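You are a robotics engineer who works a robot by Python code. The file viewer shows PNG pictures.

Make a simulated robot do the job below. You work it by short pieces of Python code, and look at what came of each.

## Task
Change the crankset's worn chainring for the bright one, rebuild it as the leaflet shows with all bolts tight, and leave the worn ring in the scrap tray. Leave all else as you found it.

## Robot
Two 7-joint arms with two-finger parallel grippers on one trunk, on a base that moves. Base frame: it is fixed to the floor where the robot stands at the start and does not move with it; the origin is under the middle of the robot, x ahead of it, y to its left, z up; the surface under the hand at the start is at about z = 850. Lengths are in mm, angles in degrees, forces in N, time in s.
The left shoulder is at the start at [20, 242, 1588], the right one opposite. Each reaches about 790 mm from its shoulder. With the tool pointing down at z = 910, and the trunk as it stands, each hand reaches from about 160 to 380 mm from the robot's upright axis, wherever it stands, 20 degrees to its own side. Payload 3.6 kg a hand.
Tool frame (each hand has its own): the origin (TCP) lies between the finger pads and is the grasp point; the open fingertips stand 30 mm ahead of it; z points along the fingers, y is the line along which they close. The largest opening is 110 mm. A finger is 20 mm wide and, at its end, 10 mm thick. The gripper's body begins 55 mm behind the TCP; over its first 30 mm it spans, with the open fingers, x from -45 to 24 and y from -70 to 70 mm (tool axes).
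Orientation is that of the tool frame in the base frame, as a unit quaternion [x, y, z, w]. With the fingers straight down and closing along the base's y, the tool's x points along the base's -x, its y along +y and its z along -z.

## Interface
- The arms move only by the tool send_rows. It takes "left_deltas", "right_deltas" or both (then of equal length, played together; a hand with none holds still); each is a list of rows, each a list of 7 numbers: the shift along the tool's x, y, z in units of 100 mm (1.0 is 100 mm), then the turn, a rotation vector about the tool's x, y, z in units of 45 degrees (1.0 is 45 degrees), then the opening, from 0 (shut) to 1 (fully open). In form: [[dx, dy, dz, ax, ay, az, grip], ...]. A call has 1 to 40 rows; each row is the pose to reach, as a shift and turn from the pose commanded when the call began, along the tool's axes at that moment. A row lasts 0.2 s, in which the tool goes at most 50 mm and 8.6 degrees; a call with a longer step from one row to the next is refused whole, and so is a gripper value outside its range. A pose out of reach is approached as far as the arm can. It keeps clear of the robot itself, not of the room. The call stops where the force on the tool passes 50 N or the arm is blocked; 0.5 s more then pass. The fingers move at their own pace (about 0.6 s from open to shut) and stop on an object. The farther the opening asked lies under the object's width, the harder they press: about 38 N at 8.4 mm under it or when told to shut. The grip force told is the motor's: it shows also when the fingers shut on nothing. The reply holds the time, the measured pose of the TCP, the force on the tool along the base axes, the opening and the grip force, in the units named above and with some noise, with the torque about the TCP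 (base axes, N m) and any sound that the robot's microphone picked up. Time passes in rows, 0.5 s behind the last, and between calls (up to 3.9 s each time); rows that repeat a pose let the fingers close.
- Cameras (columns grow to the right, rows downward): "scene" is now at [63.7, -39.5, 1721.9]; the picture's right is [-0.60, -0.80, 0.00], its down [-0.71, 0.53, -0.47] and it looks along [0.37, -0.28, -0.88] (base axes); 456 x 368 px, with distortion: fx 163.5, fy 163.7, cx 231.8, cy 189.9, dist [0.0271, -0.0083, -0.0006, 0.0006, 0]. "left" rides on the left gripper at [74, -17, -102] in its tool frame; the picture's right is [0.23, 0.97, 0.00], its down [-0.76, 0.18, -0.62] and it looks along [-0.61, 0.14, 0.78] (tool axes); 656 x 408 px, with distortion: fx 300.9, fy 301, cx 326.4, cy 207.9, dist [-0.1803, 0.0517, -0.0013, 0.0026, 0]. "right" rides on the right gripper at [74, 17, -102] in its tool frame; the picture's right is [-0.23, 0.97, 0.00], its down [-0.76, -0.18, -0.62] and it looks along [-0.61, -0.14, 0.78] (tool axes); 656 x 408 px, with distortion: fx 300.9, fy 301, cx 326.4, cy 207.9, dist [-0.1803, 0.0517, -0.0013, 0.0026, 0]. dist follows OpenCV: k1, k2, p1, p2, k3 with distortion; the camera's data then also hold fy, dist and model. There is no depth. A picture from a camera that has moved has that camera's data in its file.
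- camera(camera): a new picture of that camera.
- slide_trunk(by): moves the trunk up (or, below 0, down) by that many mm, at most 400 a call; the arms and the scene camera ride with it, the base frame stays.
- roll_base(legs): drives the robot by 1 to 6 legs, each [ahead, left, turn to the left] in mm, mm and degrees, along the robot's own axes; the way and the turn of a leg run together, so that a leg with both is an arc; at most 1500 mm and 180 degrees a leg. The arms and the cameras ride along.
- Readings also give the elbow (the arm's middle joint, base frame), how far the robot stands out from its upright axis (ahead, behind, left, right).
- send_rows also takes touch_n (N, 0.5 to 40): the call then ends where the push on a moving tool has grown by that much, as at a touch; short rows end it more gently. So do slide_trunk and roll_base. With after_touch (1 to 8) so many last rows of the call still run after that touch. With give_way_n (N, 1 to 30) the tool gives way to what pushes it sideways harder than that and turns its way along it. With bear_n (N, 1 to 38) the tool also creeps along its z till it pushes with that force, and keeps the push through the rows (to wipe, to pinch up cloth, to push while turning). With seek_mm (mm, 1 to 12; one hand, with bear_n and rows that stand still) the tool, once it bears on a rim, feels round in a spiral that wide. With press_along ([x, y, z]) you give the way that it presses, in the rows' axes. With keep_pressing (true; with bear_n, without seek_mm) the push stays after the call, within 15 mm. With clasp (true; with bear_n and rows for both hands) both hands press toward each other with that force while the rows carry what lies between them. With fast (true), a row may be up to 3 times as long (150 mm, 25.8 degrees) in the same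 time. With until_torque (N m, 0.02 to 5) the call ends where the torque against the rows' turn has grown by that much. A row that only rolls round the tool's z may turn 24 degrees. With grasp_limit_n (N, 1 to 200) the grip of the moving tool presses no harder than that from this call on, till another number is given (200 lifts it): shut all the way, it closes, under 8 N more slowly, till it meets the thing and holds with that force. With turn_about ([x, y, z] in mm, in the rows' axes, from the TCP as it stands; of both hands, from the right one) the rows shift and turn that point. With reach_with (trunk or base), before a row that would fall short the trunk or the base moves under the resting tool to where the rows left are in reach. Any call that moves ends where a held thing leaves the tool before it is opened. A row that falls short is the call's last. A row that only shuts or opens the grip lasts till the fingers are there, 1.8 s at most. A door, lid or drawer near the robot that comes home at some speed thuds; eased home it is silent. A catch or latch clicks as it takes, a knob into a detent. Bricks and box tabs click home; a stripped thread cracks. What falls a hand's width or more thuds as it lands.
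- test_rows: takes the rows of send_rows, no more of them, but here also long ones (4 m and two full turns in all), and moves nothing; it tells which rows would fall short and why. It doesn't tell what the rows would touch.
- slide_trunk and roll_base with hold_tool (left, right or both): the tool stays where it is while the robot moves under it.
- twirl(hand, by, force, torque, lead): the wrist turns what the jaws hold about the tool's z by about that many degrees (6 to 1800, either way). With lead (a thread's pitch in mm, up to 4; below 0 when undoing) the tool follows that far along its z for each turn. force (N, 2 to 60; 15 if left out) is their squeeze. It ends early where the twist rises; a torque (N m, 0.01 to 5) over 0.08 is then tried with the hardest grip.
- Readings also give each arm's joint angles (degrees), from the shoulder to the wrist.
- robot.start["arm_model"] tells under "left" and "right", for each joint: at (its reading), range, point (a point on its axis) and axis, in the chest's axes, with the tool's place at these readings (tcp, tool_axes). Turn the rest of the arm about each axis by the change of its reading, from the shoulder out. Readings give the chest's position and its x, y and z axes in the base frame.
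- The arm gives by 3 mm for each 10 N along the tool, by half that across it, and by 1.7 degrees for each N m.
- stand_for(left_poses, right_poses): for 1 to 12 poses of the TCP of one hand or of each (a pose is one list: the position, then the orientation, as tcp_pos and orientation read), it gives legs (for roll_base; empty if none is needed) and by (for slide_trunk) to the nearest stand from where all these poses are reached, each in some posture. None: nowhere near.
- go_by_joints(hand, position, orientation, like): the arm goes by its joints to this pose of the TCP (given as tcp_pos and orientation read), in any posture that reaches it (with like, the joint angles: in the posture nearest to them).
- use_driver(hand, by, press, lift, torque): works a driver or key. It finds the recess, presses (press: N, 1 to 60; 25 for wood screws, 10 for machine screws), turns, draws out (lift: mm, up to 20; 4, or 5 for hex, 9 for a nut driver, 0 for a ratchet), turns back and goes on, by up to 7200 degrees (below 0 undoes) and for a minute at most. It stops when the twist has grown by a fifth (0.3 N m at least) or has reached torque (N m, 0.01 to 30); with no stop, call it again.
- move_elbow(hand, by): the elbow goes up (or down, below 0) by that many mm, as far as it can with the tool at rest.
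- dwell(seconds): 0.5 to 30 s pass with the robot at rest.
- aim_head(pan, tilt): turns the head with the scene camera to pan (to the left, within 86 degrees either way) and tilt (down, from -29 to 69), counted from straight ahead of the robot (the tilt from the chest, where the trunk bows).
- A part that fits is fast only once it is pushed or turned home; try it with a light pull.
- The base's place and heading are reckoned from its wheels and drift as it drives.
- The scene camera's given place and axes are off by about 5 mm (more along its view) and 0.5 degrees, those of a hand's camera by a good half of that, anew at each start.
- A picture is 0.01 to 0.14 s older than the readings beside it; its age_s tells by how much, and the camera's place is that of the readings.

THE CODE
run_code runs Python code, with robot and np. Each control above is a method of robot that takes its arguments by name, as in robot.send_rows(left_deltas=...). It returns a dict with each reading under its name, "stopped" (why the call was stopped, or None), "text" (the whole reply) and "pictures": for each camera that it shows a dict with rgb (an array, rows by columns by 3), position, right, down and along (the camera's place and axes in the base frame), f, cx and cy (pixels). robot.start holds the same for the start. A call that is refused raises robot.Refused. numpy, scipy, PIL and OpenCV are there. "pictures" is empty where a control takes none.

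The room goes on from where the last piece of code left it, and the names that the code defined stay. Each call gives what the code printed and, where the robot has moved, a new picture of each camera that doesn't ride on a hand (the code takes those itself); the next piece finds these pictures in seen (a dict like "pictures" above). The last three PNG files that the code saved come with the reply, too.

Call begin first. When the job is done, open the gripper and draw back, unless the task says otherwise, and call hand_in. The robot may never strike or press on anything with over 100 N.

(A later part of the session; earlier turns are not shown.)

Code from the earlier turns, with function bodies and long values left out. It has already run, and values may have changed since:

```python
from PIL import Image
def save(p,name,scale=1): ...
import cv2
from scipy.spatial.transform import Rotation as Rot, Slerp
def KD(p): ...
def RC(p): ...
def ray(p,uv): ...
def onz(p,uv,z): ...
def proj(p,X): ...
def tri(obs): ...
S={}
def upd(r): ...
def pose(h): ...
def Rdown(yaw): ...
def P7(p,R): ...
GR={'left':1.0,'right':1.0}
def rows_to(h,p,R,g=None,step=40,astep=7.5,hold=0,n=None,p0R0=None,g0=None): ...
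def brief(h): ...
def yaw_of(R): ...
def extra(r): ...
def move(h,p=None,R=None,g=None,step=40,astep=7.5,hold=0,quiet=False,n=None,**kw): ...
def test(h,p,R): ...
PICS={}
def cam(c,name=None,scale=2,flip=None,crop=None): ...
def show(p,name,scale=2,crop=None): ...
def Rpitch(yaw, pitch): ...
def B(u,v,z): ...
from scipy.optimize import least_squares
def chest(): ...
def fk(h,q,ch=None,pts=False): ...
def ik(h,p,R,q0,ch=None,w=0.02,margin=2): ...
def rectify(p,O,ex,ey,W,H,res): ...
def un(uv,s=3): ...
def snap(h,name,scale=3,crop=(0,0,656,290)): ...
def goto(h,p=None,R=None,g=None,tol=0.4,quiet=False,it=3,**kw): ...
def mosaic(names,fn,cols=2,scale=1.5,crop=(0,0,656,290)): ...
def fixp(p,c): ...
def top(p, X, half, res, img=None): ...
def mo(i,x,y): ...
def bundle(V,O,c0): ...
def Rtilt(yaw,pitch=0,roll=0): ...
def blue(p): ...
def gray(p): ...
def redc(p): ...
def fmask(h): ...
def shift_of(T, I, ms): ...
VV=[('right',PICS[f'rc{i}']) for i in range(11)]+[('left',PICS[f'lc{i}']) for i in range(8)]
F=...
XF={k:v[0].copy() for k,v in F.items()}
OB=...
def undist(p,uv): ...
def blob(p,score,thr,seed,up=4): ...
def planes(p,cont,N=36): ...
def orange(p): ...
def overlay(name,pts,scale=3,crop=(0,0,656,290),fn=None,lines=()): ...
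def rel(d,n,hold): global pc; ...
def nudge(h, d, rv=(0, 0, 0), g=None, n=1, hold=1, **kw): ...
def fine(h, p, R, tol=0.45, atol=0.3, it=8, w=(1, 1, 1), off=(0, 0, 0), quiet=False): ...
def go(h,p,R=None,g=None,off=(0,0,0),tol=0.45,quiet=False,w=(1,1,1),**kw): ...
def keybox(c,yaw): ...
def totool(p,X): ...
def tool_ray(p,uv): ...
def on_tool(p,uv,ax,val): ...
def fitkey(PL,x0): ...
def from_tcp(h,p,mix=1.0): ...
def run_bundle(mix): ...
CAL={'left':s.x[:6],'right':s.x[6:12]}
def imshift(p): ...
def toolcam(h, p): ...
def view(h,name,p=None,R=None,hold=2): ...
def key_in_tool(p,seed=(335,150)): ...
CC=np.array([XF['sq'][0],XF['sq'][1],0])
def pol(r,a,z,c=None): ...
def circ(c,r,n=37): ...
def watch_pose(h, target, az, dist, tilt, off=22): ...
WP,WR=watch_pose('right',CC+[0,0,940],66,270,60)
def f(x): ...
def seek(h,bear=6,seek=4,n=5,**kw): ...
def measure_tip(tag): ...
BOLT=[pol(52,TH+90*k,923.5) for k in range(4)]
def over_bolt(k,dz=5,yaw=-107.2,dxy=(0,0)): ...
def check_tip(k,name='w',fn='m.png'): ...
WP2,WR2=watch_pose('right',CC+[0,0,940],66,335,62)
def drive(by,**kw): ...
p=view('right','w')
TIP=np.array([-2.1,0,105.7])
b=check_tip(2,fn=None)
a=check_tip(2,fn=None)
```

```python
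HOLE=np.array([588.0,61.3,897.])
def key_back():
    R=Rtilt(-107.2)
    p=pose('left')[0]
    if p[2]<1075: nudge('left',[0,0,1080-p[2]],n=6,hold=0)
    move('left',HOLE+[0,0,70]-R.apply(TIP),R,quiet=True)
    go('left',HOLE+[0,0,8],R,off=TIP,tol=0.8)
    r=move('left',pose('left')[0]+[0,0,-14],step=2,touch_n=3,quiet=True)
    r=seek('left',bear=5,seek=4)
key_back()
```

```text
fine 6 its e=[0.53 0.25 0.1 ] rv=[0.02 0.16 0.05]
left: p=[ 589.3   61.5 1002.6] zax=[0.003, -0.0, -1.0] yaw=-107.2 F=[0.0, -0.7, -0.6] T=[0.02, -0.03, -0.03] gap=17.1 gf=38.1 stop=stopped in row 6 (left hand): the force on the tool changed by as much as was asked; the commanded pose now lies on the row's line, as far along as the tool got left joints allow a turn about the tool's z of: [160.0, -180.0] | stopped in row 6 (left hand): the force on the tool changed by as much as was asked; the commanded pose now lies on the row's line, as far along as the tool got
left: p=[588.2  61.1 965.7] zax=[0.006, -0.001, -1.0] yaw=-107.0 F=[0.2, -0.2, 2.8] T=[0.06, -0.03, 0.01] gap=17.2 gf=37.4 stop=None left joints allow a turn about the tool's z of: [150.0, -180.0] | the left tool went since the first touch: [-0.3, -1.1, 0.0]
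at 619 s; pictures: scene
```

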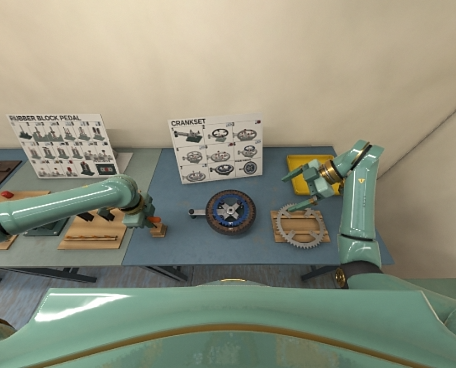

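```python
nudge('left',[0,0,0],g=0.45,hold=3); nudge('left',[0,0,100],n=5,hold=0)
N0=np.array([436,-508,875.])
move('right',N0+[0,0,190],Rtilt(60),quiet=True)
view('right','n0',N0+[-10,-20,130],Rtilt(72))
view('right','n1',N0+[-20,0,130],Rtilt(0))
view('right','n2',N0+[10,0,120],Rtilt(150))
view('right','n3',N0+[-70,20,70],Rtilt(-10,28))
mosaic(['n0','n1','n2','n3'],'m.png')
```

```text
n3 right hand out of reach, approached as far as the arm can: row 13 (row 13: the arm would meet the robot's body; short by 4.0 mm and 7.0 degrees) | right joints allow a turn about the tool's z of: [0.0, -220.0]
at 635 s; pictures: scene, m.png
```

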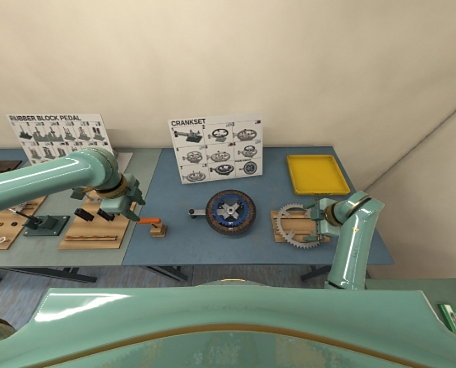

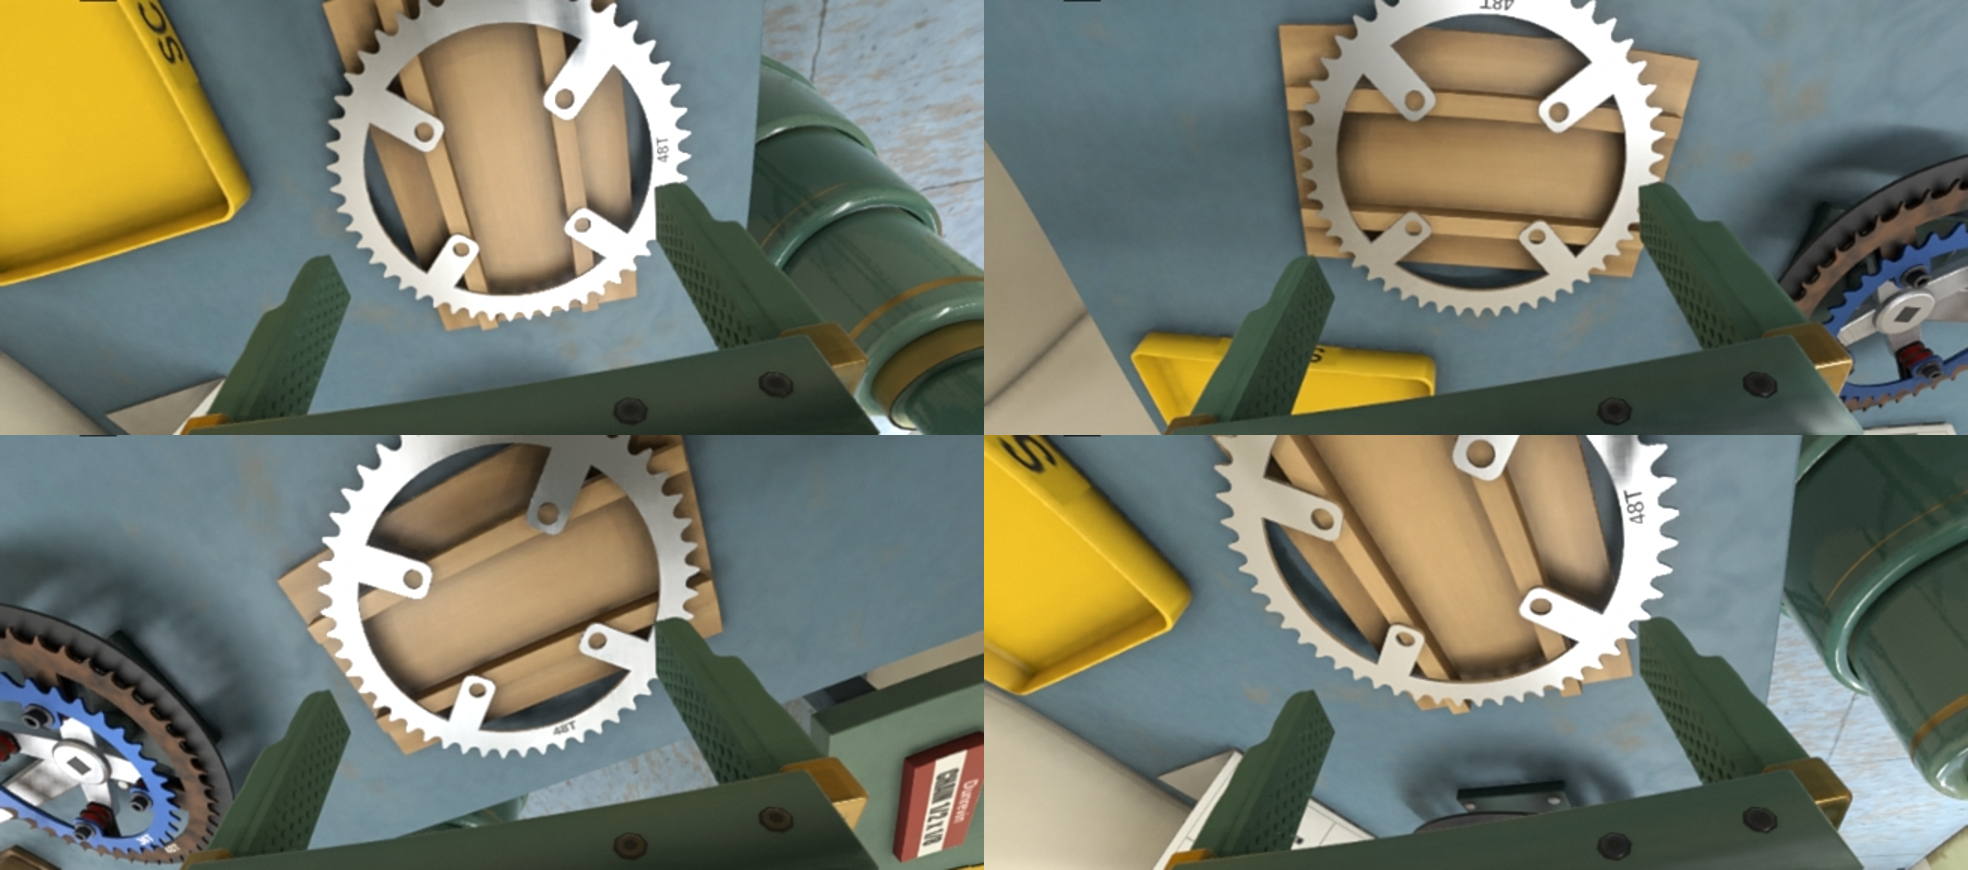

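```python
print(brief('right'),S['right_joint angles'])
Vn=[PICS[f'n{i}'] for i in range(4)]
H={'FR':[(424,131),(1412,228),(548,513),(1323,518)],'NR':[(564,98),(1415,100),(597,640),(1480,453)],'NL':[(582,224),(1558,111),(478,689),(1541,605)],'FL':[(461,248),(1537,235),(413,579),(1405,638)]}
for k,v in H.items():
    print(k,tri([(Vn[i],mo(i,*xy)) for i,xy in enumerate(v)]))
print('board corner NL',tri([(Vn[0],mo(0,636,297)),(Vn[1],mo(1,1697,61)),(Vn[2],mo(2,407,754)),(Vn[3],mo(3,1631,676))]))
ims=[top(v,[436,-508,875],130,0.28) for v in Vn[:2]]
Image.fromarray(np.hstack(ims)).save('m.png')
```

```text
right: p=[ 399.8 -495.8  967.4] zax=[0.298, 0.155, -0.942] yaw=65.4 F=[-0.7, 0.5, -0.2] T=[-0.01, 0.04, 0.02] gap=110.1 gf=0.0 stop=None [-1.2, -5.2, 19.7, 116.1, 147.9, 129.0, 35.9]
FR (array([ 454.18, -552.95,  872.32]), [0.3718537890803483, 0.9139315260465659, 0.8868451903900889, 1.7677951262561213])
NR (array([ 384.86, -530.9 ,  872.21]), [0.29998727141714304, 0.6944894494279257, 0.9863937928199867, 0.45283294591145495])
NL (array([ 406.51, -461.43,  872.32]), [0.6599577880916189, 0.5317376756219777, 1.211044312614437, 0.917843083001514])
FL (array([ 476.23, -483.04,  871.89]), [0.13506645726591998, 0.4779191801731563, 1.0150123455720848, 0.5645696142338662])
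board corner NL (array([ 397.28, -384.18,  860.59]), [1.3452365499619183, 0.35353849846265767, 1.725017750643656, 0.7629751047229442])
at 635 s; pictures: m.png
```

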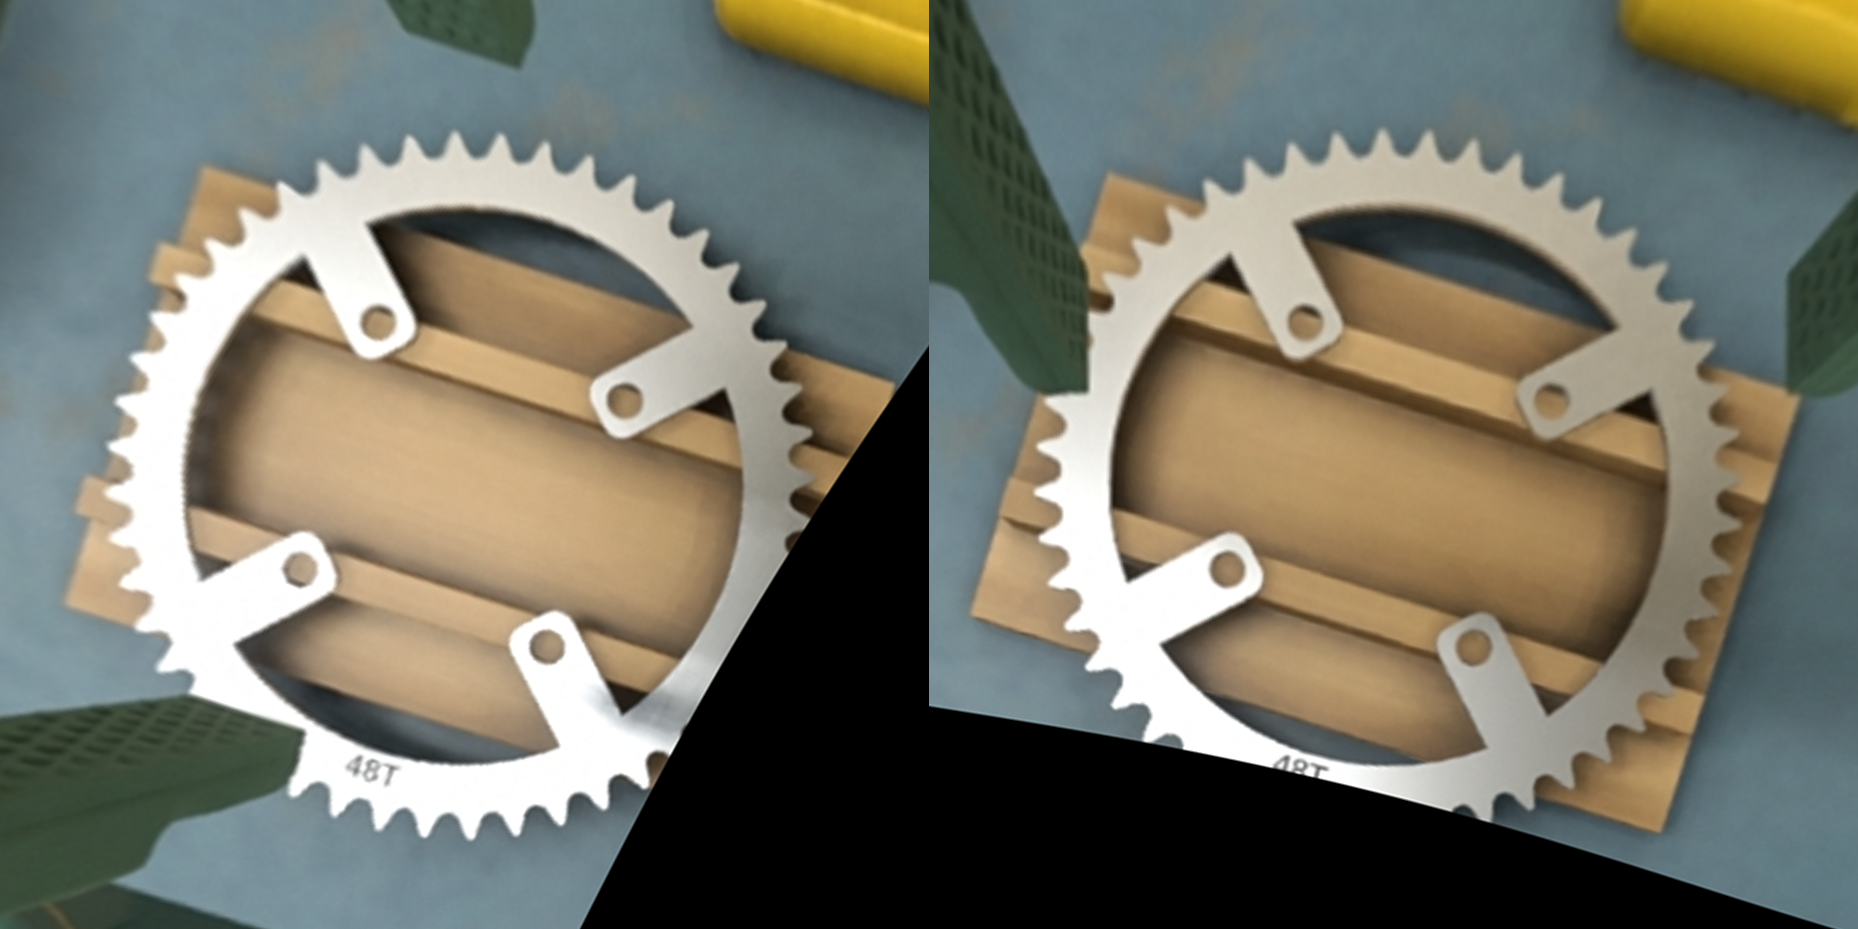

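```python
NC=np.array([430.45,-507.1,872.2])
# templates (top views) of the crank's features
TPL={}
W=[(h,fixp(from_tcp(h,p,0.5),CAL[h])) for h,p in VV]
for k,(X0,fn,half) in F.items():
    Ts=[]
    for i,uv in OB[k]:
        h,q=W[i]; Xi=onz(q,uv,XF[k][2]); I=top(q,Xi,half,0.25,fn(q)); Ts.append((I-I.mean())/I.std())
    TPL[k]=(XF[k].copy(),fn,half,np.mean(Ts,0).astype(np.float32))
def gmask(p):
    a=cv2.GaussianBlur(p['rgb'].astype(np.float32),(0,0),1.0)
    g=((a[...,1]-a[...,2])>0.06*a[...,1]+1)&((a[...,1]-a[...,0])>0.10*a[...,1])
    g=cv2.morphologyEx(g.astype(np.uint8),cv2.MORPH_OPEN,np.ones((5,5)))
    m=1-cv2.dilate(g,np.ones((3,3))).astype(np.float32); m[:4]=0; m[:,:4]=0; m[:,-4:]=0; m[275:]=0
    return m
def localize(p,keys=None,verbose=False,srch=5):
    m=gmask(p); pts=[];uvs=[];used=[]
    for k in (keys or TPL):
        X,fn,half,T=TPL[k]
        if top(p,X,half,1,m).mean()<0.97: continue
        I=top(p,X,half+srch,0.25,fn(p)); sft,sc=shift_of(T,I,int(srch*4))
        if sft is not None and sc>0.72: pts.append(X); uvs.append(proj(p,X-0.25*np.r_[sft,0])[0]); used.append(k)
    if not pts: return p,None
    def f(x):
        q=dict(p); q['position']=p['position']+x
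        return np.r_[(proj(q,pts)-np.array(uvs)).ravel(),x/0.7*0.35]
    s=least_squares(f,np.zeros(3),loss='soft_l1',f_scale=0.6)
    q=dict(p); q['position']=p['position']+s.x
    if verbose: print(used,s.x,s.fun[:-3].std().round(2))
    return q,s.x
def tcp_of(q):
    # TCP pose implied by a (localised) picture
    h=q['h']; t=toolcam(h,q); R=Rot.from_matrix(RC(q).T@RC(t))
    return q['position']-R.apply(t['position']),R
def vgo(h,p,R,keys=None,tol=0.4,it=6,name='v',off=(0,0,0),wz=0.5,verbose=True):
    p=np.array(p,float)
    for i in range(it+1):
        q,d=localize(view(h,name),keys); PICS[name]=q
        p1,R1=tcp_of(q); e=p-p1-R1.apply(off); rv=(R*R1.inv()).as_rotvec(degrees=True)
        if (np.linalg.norm(e*[1,1,wz])<tol and np.linalg.norm(rv)<0.4) or i==it: break
        drv=rv*0.7 if np.linalg.norm(rv)>0.25 else np.zeros(3)
        r=nudge(h,e*(0.8 if np.linalg.norm(e)<2 else 1)-np.cross(np.radians(drv),R1.apply(off)),drv)
        if r['stopped']: print(extra(r)); break
    if verbose: print(f'vgo {i} its e={e} rv={rv} corr={d}')
    return e
move('right',N0+[0,30,160],Rtilt(80),quiet=True)
RB=Rtilt(117.4)
move('right',BOLT[2]+[0,0,70],RB,g=0.2)
move('right',BOLT[2]+[0,0,42],RB,hold=1)
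q,d=localize(view('right','v'),verbose=True); print(tcp_of(q)[0],pose('right')[0])
PICS['v']=q
overlay('v',[],4,(130,0,530,290),'m.png',lines=[circ(b+[0,0,1.3],4.5) for b in BOLT]);
```

```text
right: p=[ 519.7 -267.8  996.7] zax=[-0.002, -0.003, -1.0] yaw=117.6 F=[0.0, 0.3, 0.3] T=[0.01, 0.01, 0.04] gap=21.7 gf=0.1 stop=None right joints allow a turn about the tool's z of: [30.0, -220.0]
right: p=[ 520.2 -269.9  963.9] zax=[0.001, 0.006, -1.0] yaw=117.5 F=[0.1, -0.6, -0.4] T=[0.0, -0.04, 0.02] gap=21.7 gf=0.0 stop=None right joints allow a turn about the tool's z of: [10.0, -220.0]
['sq', 't36', 'b0', 'b1', 'b2', 'b7', 'b8', 'b9', 'b10', 'b11'] [-0.79 -0.49  0.1 ] 0.42
[ 519.96 -270.21  964.77] [ 520.2 -269.9  963.9]
at 639 s; pictures: scene, m.png
```

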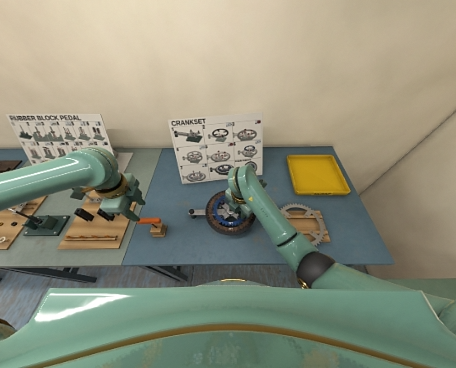

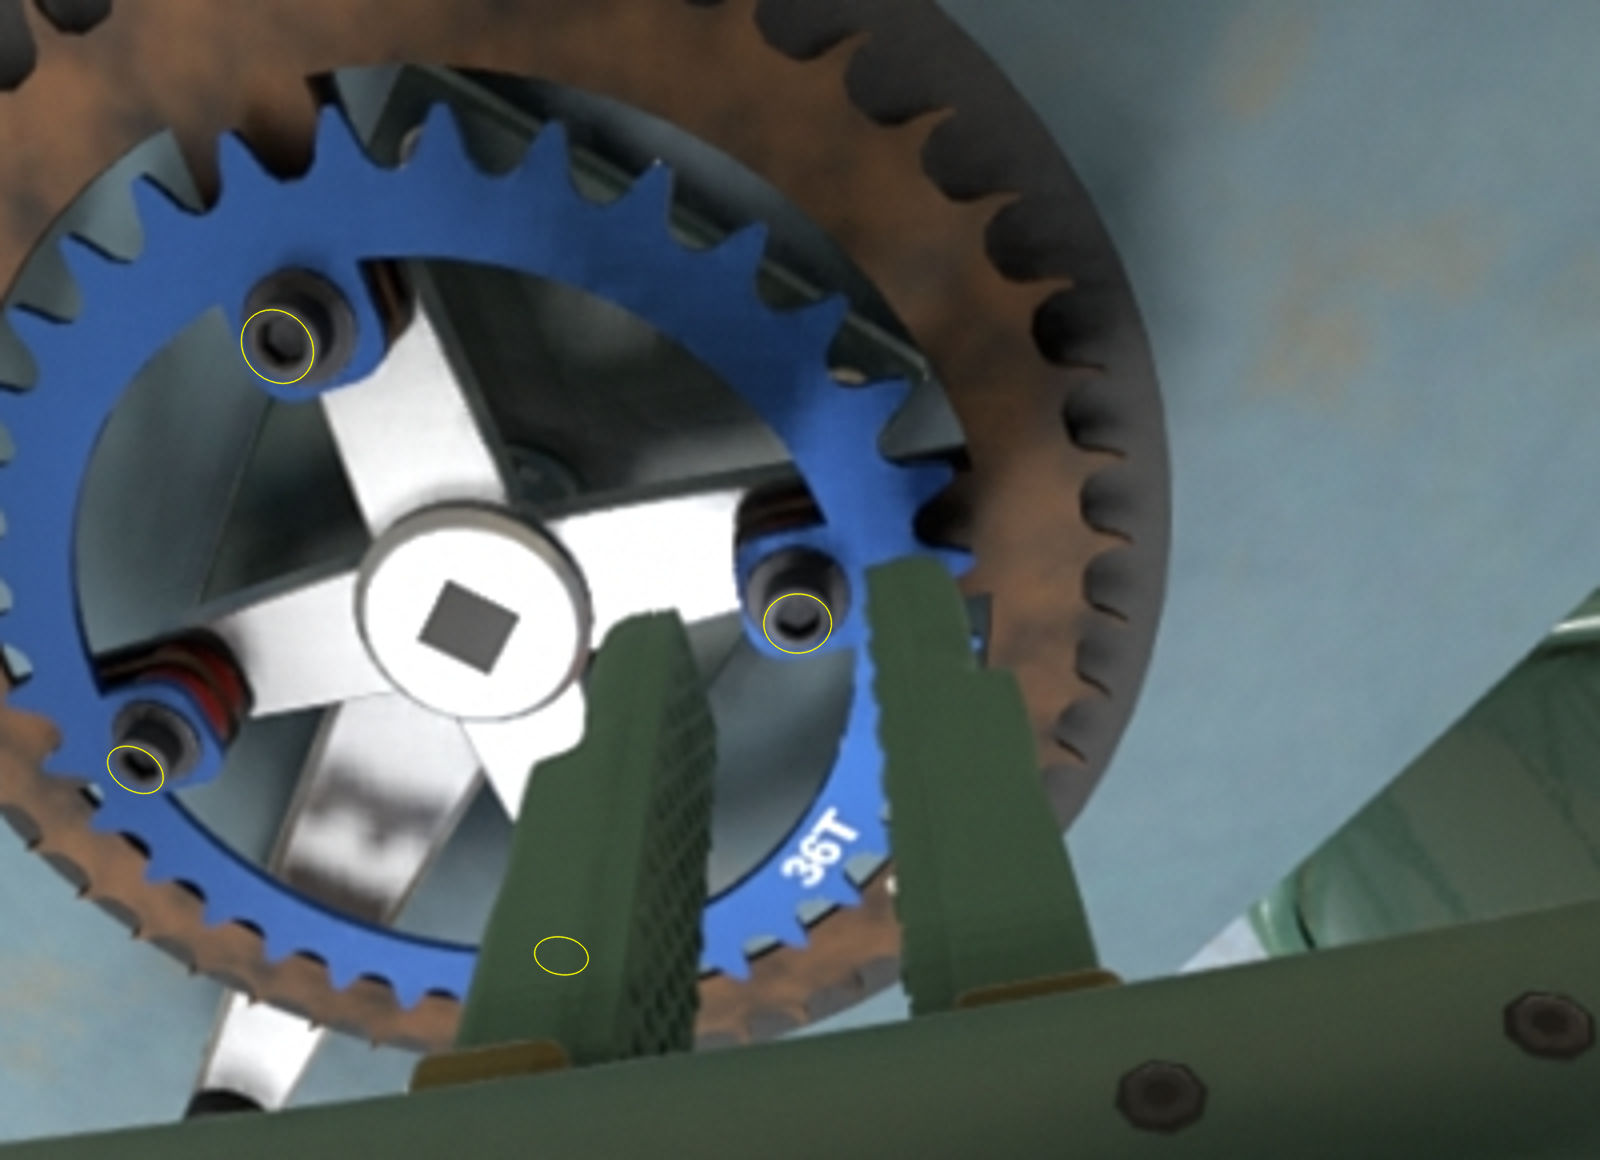

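```python
print(S['right_joint angles'])
move('right',BOLT[2]+[0,0,32],RB,hold=1,quiet=True)
vgo('right',BOLT[2]+[0,0,27.2],RB)
r=nudge('right',[0,0,0],g=0,hold=6,grasp_limit_n=15); print(brief('right'))
a=view('right','v')
r=upd(robot.twirl(hand='right',by=-1800,force=15,lead=-1)); print(r['text'])
b=view('right','v2')
mosaic(['v','v2'],'m.png',scale=6,crop=(260,80,410,220))
```

```text
[22.0, -5.9, -34.4, 86.8, 136.6, 135.6, 30.2]
vgo 6 its e=[ 0.03 -1.36 -0.35] rv=[ 0.45 -0.04  0.3 ] corr=[-0.31  0.07 -0.17]
right: p=[ 518.5 -270.4  950.5] zax=[-0.002, -0.008, -1.0] yaw=117.2 F=[-1.1, -0.6, -0.4] T=[0.01, 0.07, -0.01] gap=8.5 gf=19.5 stop=None
clock: 720.4
left_tcp_pos: [586.0, 61.8, 1064.9]
left_orientation: [0.804, 0.595, 0.001, 0.002]
left_wrist_force: [0.0, 0.4, 0.2]
left_mean force: [0.07, 0.04, 0.2]
left_torque: [-0.02, 0.02, 0.03]
left_finger_gap: 49.2
left_grasp_force: 0.0
left_joint angles: [59.7, 67.7, -77.6, 120.2, 100.1, -97.0, -6.8]
left_elbow: [465.1, 319.5, 1306.0]
right_tcp_pos: [517.8, -270.8, 952.1]
right_orientation: [0.358, 0.934, -0.006, 0.0]
right_wrist_force: [-0.4, 0.5, 0.1]
right_mean force: [-0.38, -0.44, 0.26]
right_torque: [0.0, 0.03, -0.03]
right_finger_gap: 15.4
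right_grasp_force: 0.0
right_joint angles: [32.4, 5.0, -53.2, 84.8, 163.4, 124.7, -146.9]
right_elbow: [274.1, -418.5, 1121.0]
trunk travel left (down, up): [-494.0, 269.0]
robot x, y, heading: [153.4, -123.3, -17.7]
stands out: [445.0, 320.0, 589.0, 316.0]
chest position: [167.0, -128.3, 1380.8]
chest axes: [[0.9505, -0.3092, -0.0301], [0.3094, 0.9509, -0.0002], [0.0287, -0.0092, 0.9995]]
head pan, tilt: [0.0, 54.9]
fingers rolled: -741.0
strokes: 5
at 720 s; pictures: scene, m.png
```

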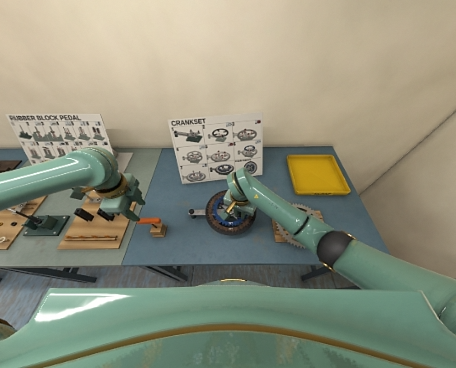

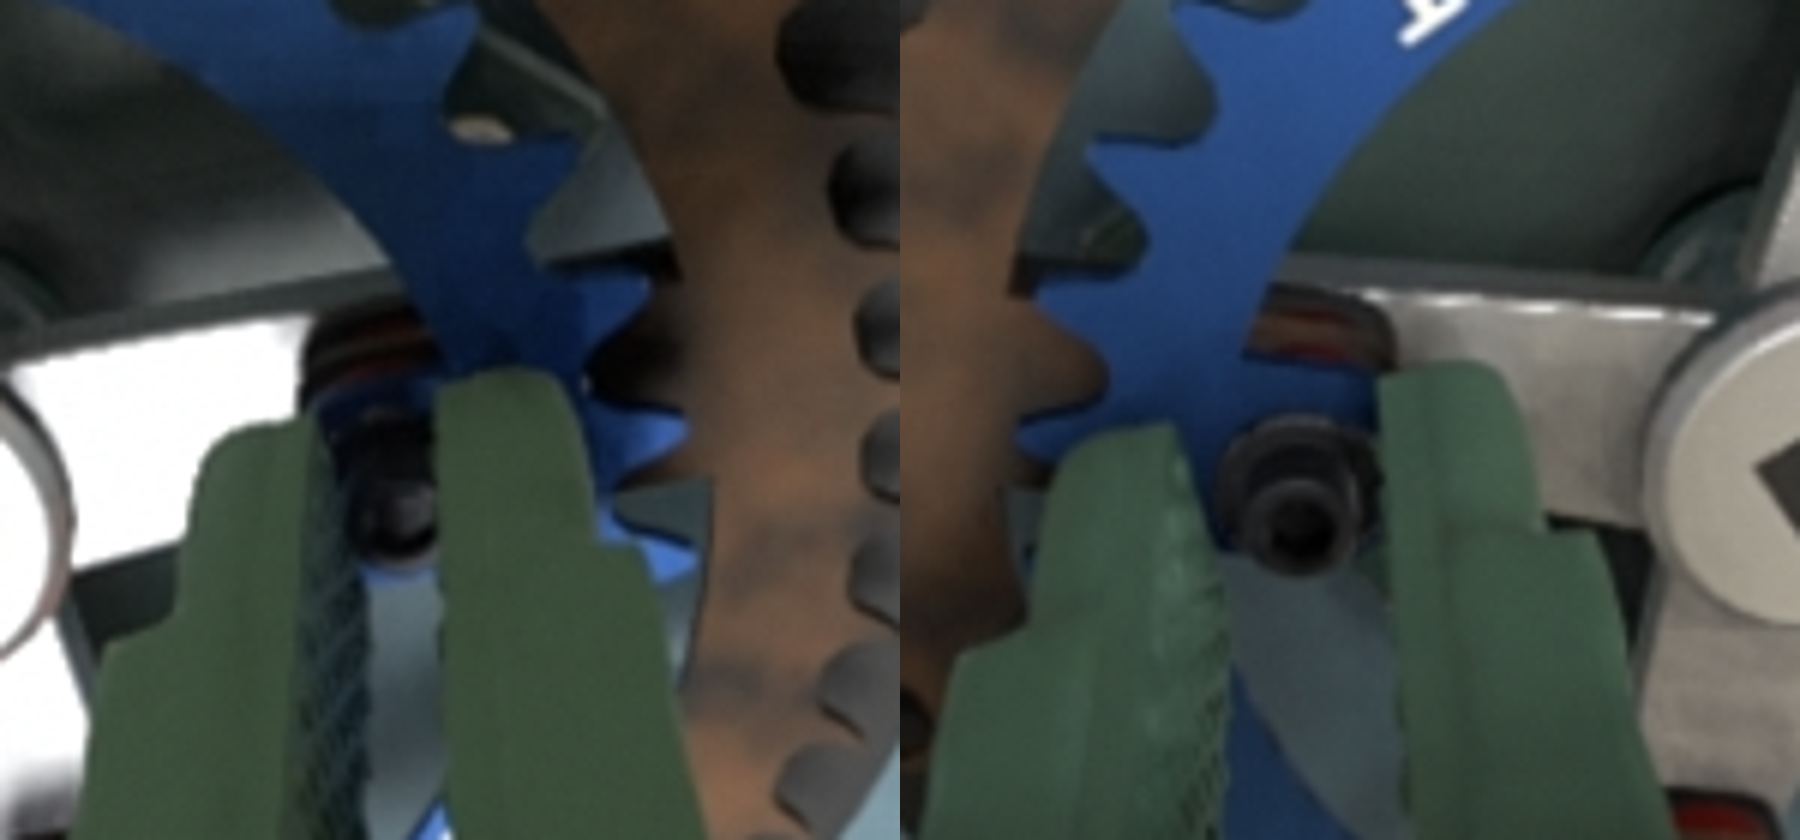

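```python
def twirl(h,by,**kw):
    t=S['clock']; r=upd(robot.twirl(hand=h,by=by,**kw)); GR[h]=S[h+'_finger_gap']/110 if S[h+'_grasp_force']<3 else 0
    print(round(S['clock']-t),'s',brief(h),extra(r)); return r
for i in range(2):
    r=twirl('right',-1800,force=15,lead=-0.8)
    view('right',f'v{i}')
    if r['stopped'] or S['right_grasp_force']>3: break
mosaic([f'v{j}' for j in range(i+1)],'m.png',scale=6,crop=(260,80,410,220))
```

```text
37 s right: p=[ 519.1 -270.3  957.3] zax=[-0.009, -0.007, -1.0] yaw=-41.6 F=[-0.1, -1.1, 0.1] T=[-0.01, 0.03, -0.02] gap=8.7 gf=24.7 stop=it has come off its thread and is still held fingers rolled: -240.0 | strokes: 4 | stopped: it has come off its thread and is still held
at 757 s; pictures: scene, m.png
```

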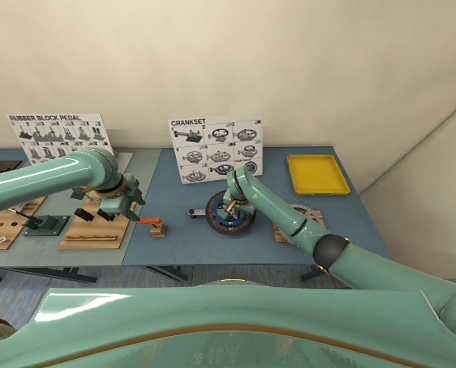

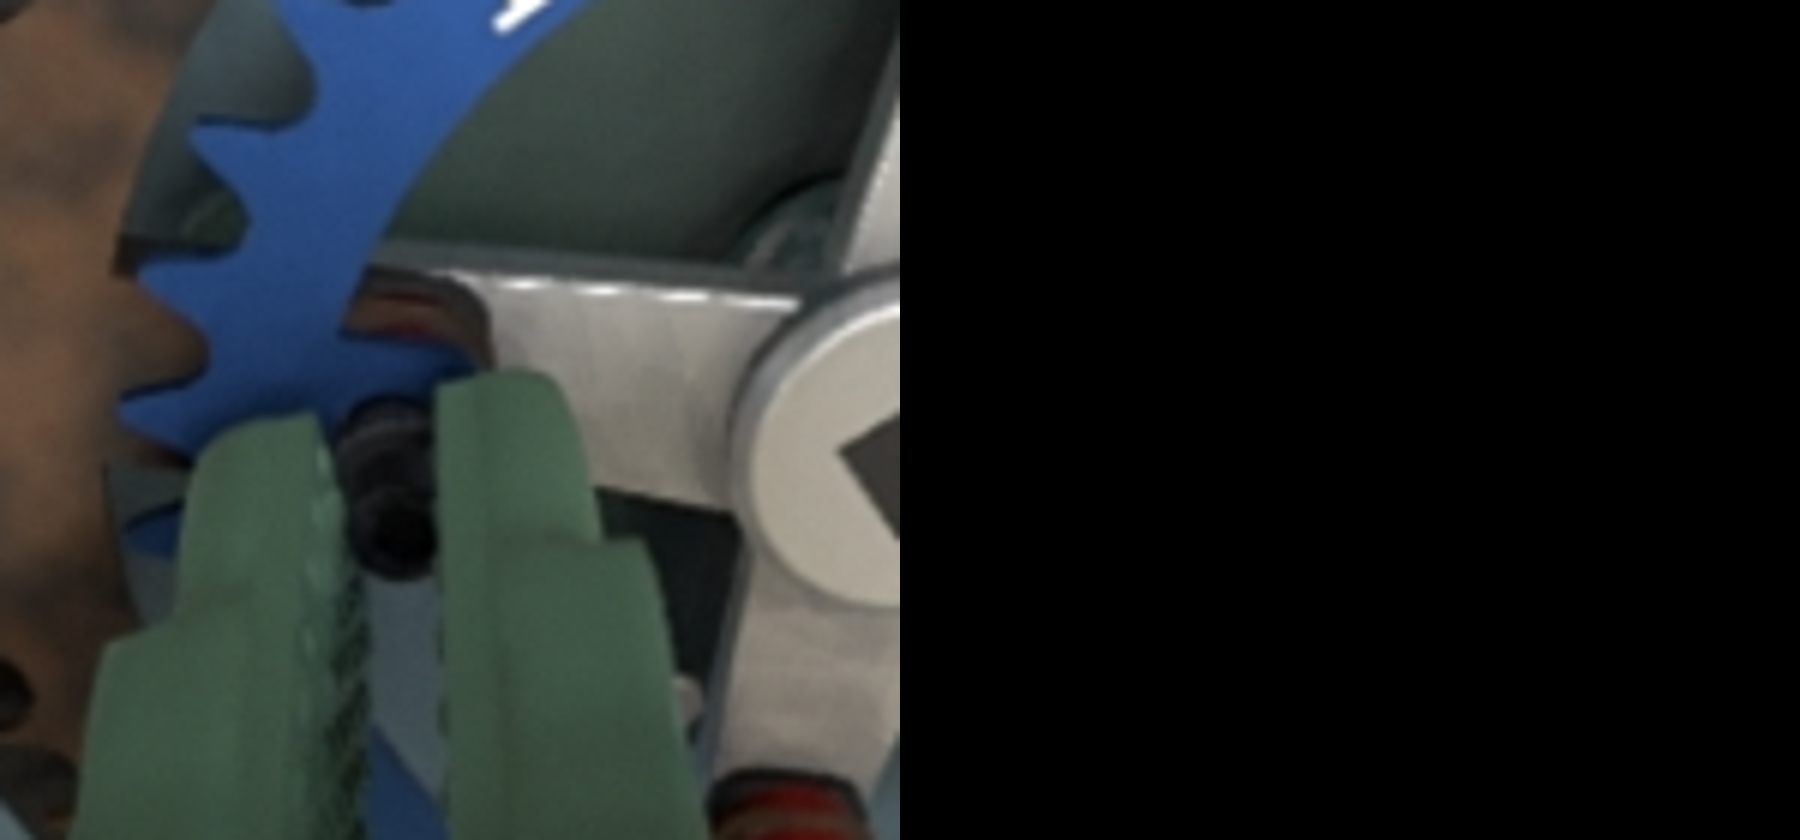

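```python
GR['right']=0
r=nudge('right',[0,0,10],n=5,hold=0,touch_n=6); print(brief('right'),extra(r))
r=nudge('right',[0,0,22],n=5,hold=1); print(brief('right'),extra(r))
view('right','v0')
LP,LR=watch_pose('left',BOLT[2]+[0,0,20],-120,280,68)
print(LP,test('left',LP,LR))
```

```text
right: p=[ 518.8 -270.   968.2] zax=[-0.009, -0.007, -1.0] yaw=-41.6 F=[0.3, 0.5, 0.3] T=[0.0, -0.02, 0.02] gap=8.7 gf=24.1 stop=None right joints allow a turn about the tool's z of: [80.0, -20.0]
right: p=[ 517.7 -270.5  989.6] zax=[-0.009, -0.007, -1.0] yaw=-41.6 F=[0.0, 0.1, 0.7] T=[0.0, 0.0, -0.04] gap=8.7 gf=24.9 stop=None right joints allow a turn about the tool's z of: [90.0, -20.0]
[ 589.02 -155.8  1030.77] every row is in reach
at 760 s; pictures: scene
```

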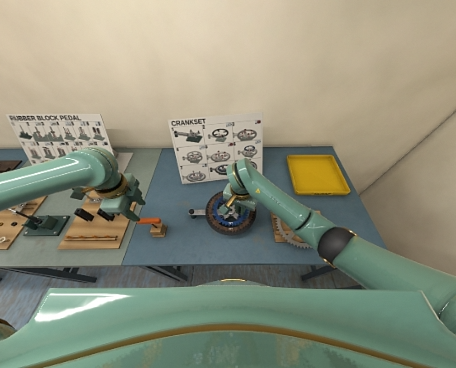

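```python
move('right',pose('right')[0],Rtilt(230),quiet=True); move('right',pose('right')[0],Rtilt(150),quiet=True); print(S['right_joint angles'])
LP,LR=watch_pose('left',BOLT[2]+[0,0,25],-120,280,68)
move('left',LP+[20,40,40],LR,g=1,quiet=True); move('left',LP,LR,hold=1)
p=view('left','w'); tp,tR=pose('right'); uv=proj(p,tp+[0,0,-35])[0].round().astype(int)
a=overlay('w',[tp+tR.apply([0,0,z]) for z in (30,35,40,45,50)],10,(uv[0]-45,uv[1]-55,uv[0]+45,uv[1]+30))
b=overlay('v0',[],8,(290,70,390,176))
Image.fromarray(np.hstack([a[:848],b])).save('m.png')
```

```text
[22.0, -7.9, -32.5, 90.3, 126.6, 145.8, -11.5]
left: p=[ 586.8 -155.8 1034.6] zax=[-0.421, -0.579, -0.698] yaw=-126.0 F=[-0.2, -0.5, 0.5] T=[-0.01, -0.02, 0.0] gap=110.0 gf=0.1 stop=None left joints allow a turn about the tool's z of: [130.0, -260.0]
at 768 s; pictures: scene, m.png
```

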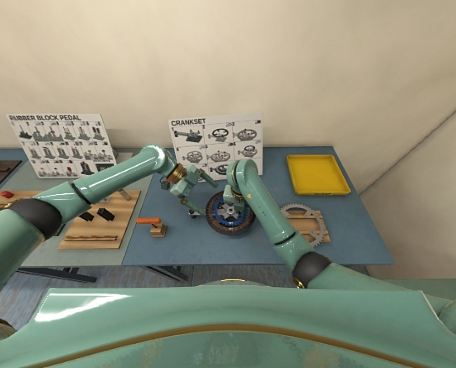

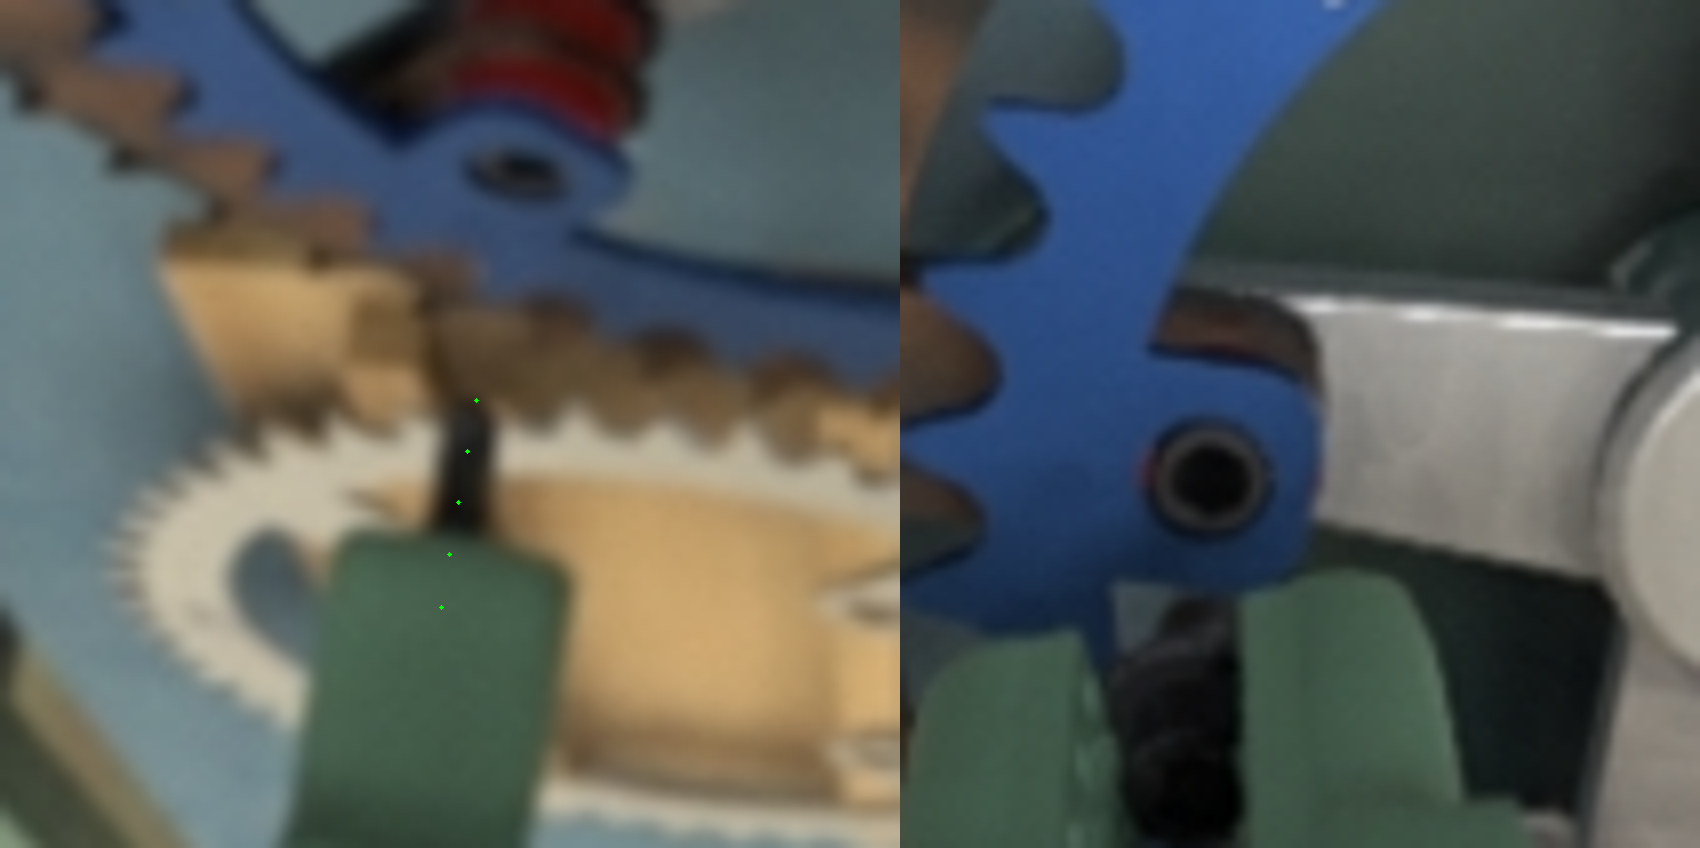

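```python
move('left',LP+[30,90,60],LR,quiet=True)
SPOT={2:B(490,-205,850),1:B(540,-205,850),3:B(590,-205,850),0:B(640,-205,850)}
RS=Rtilt(80)
for k,s_ in SPOT.items(): print(k,s_,test('right',s_+[0,0,49],RS))
move('right',SPOT[2]+[0,0,140],RS,quiet=True)
go('right',SPOT[2]+[0,0,60],RS,tol=1.0)
r=move('right',SPOT[2]+[0,0,42],RS,step=1,touch_n=1.5)
view('right','v0'); show(PICS['v0'],'m',8,(270,80,390,190))
```

```text
2 [ 402.85 -345.88  850.  ] every row is in reach
1 [ 450.4  -361.27  850.  ] every row is in reach
3 [ 497.95 -376.67  850.  ] every row is in reach
0 [ 545.5  -392.07  850.  ] every row is in reach
fine 2 its e=[-0.15  0.23  0.8 ] rv=[-0.09 -0.07 -0.02]
right: p=[ 401.8 -347.4  897.4] zax=[-0.003, 0.0, -1.0] yaw=80.0 F=[0.3, 0.5, 1.6] T=[-0.01, 0.04, -0.01] gap=8.7 gf=24.1 stop=stopped in row 15 (right hand): the force on the tool changed by as much as was asked; the commanded pose now lies on the row's line, as far along as the tool got right joints allow a turn about the tool's z of: [0.0, -260.0] | stopped in row 15 (right hand): the force on the tool changed by as much as was asked; the commanded pose now lies on the row's line, as far along as the tool got
at 778 s; pictures: scene, m.png
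```

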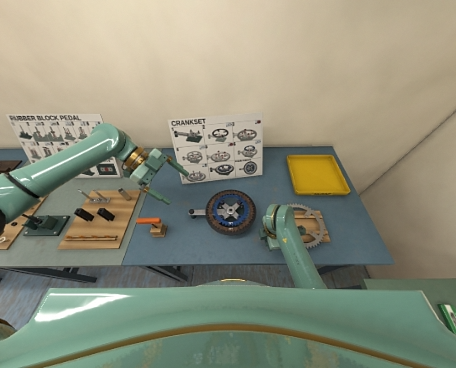

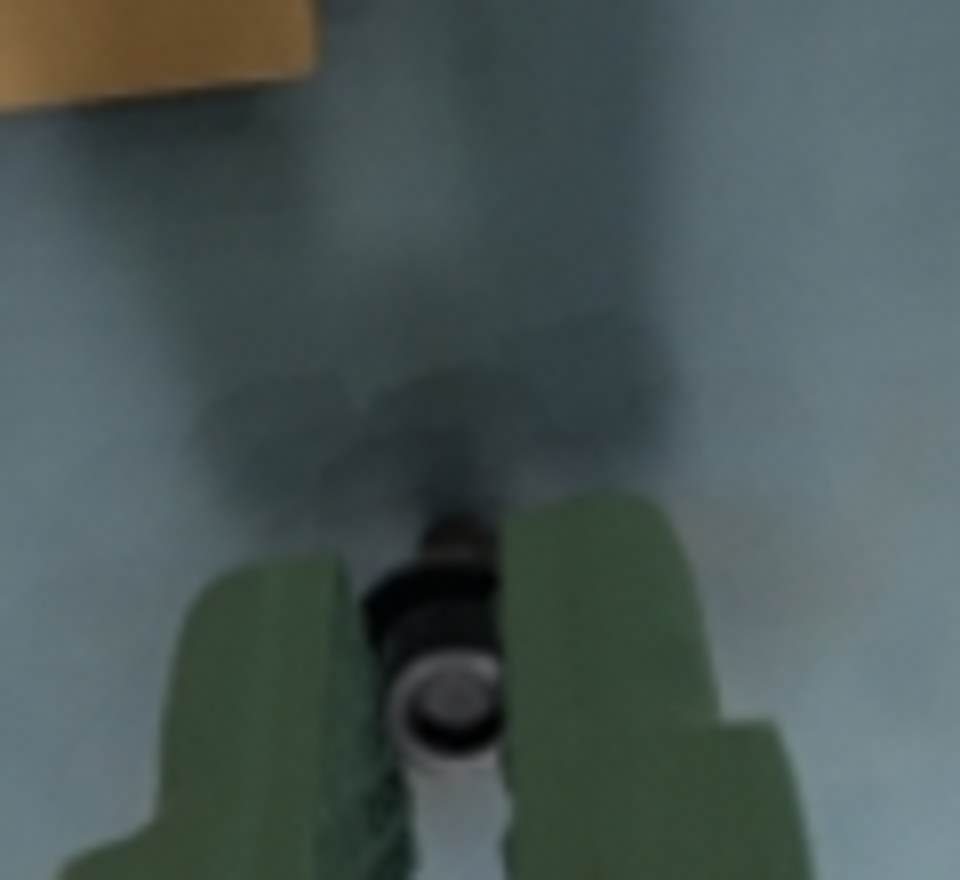

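```python
PICS['t']=toolcam('right',PICS['v0']); q=PICS['t']
ht=onz(q,(np.array([452,708])+.5)/8-.5+[270,80],25.5); print(ht)
L=[circ([ht[0],ht[1],25.5],4.25),circ([ht[0],ht[1],30.5],7.2),circ([ht[0],ht[1],31.7],7.2),circ([ht[0],ht[1],47.7],2.5)]
a=overlay('t',[],16,(305,135,350,185),lines=L); b=overlay('t',[],16,(305,135,350,185))
g=lambda im:(255*(im/255.)**0.55).astype(np.uint8)
Image.fromarray(np.hstack([g(a),g(b)])).save('m.png')
```

```text
[ 0.61 -0.35 25.5 ]
at 778 s; pictures: m.png
```

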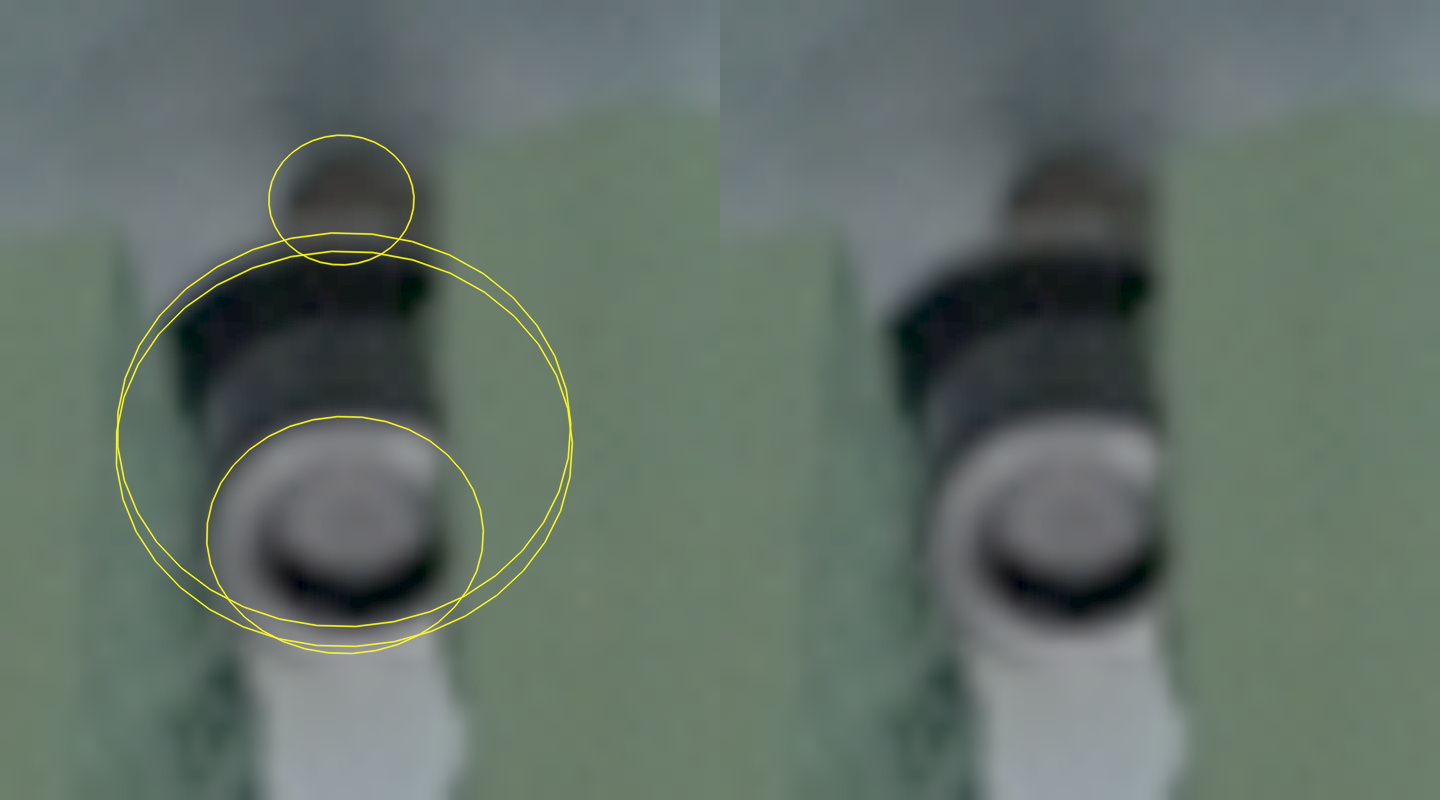

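```python
r=nudge('right',[0,0,0],g=12.2/110,hold=4); print(brief('right'),extra(r)); view('right','v0')
r=nudge('right',[0,0,0],g=20/110,hold=4); print(brief('right'),extra(r)); view('right','v1')
mosaic(['v0','v1'],'m.png',scale=8,crop=(270,90,390,200))
```

```text
right: p=[ 402.  -347.4  897.4] zax=[-0.003, 0.0, -1.0] yaw=80.0 F=[0.1, -0.3, 1.5] T=[0.01, 0.0, 0.0] gap=12.6 gf=0.0 stop=None right joints allow a turn about the tool's z of: [0.0, -260.0]
right: p=[ 402.1 -347.2  897.1] zax=[0.004, -0.002, -1.0] yaw=80.2 F=[-0.3, -0.6, 0.7] T=[0.01, -0.04, 0.0] gap=19.6 gf=0.0 stop=None right joints allow a turn about the tool's z of: [0.0, -260.0]
at 781 s; pictures: scene, m.png
```

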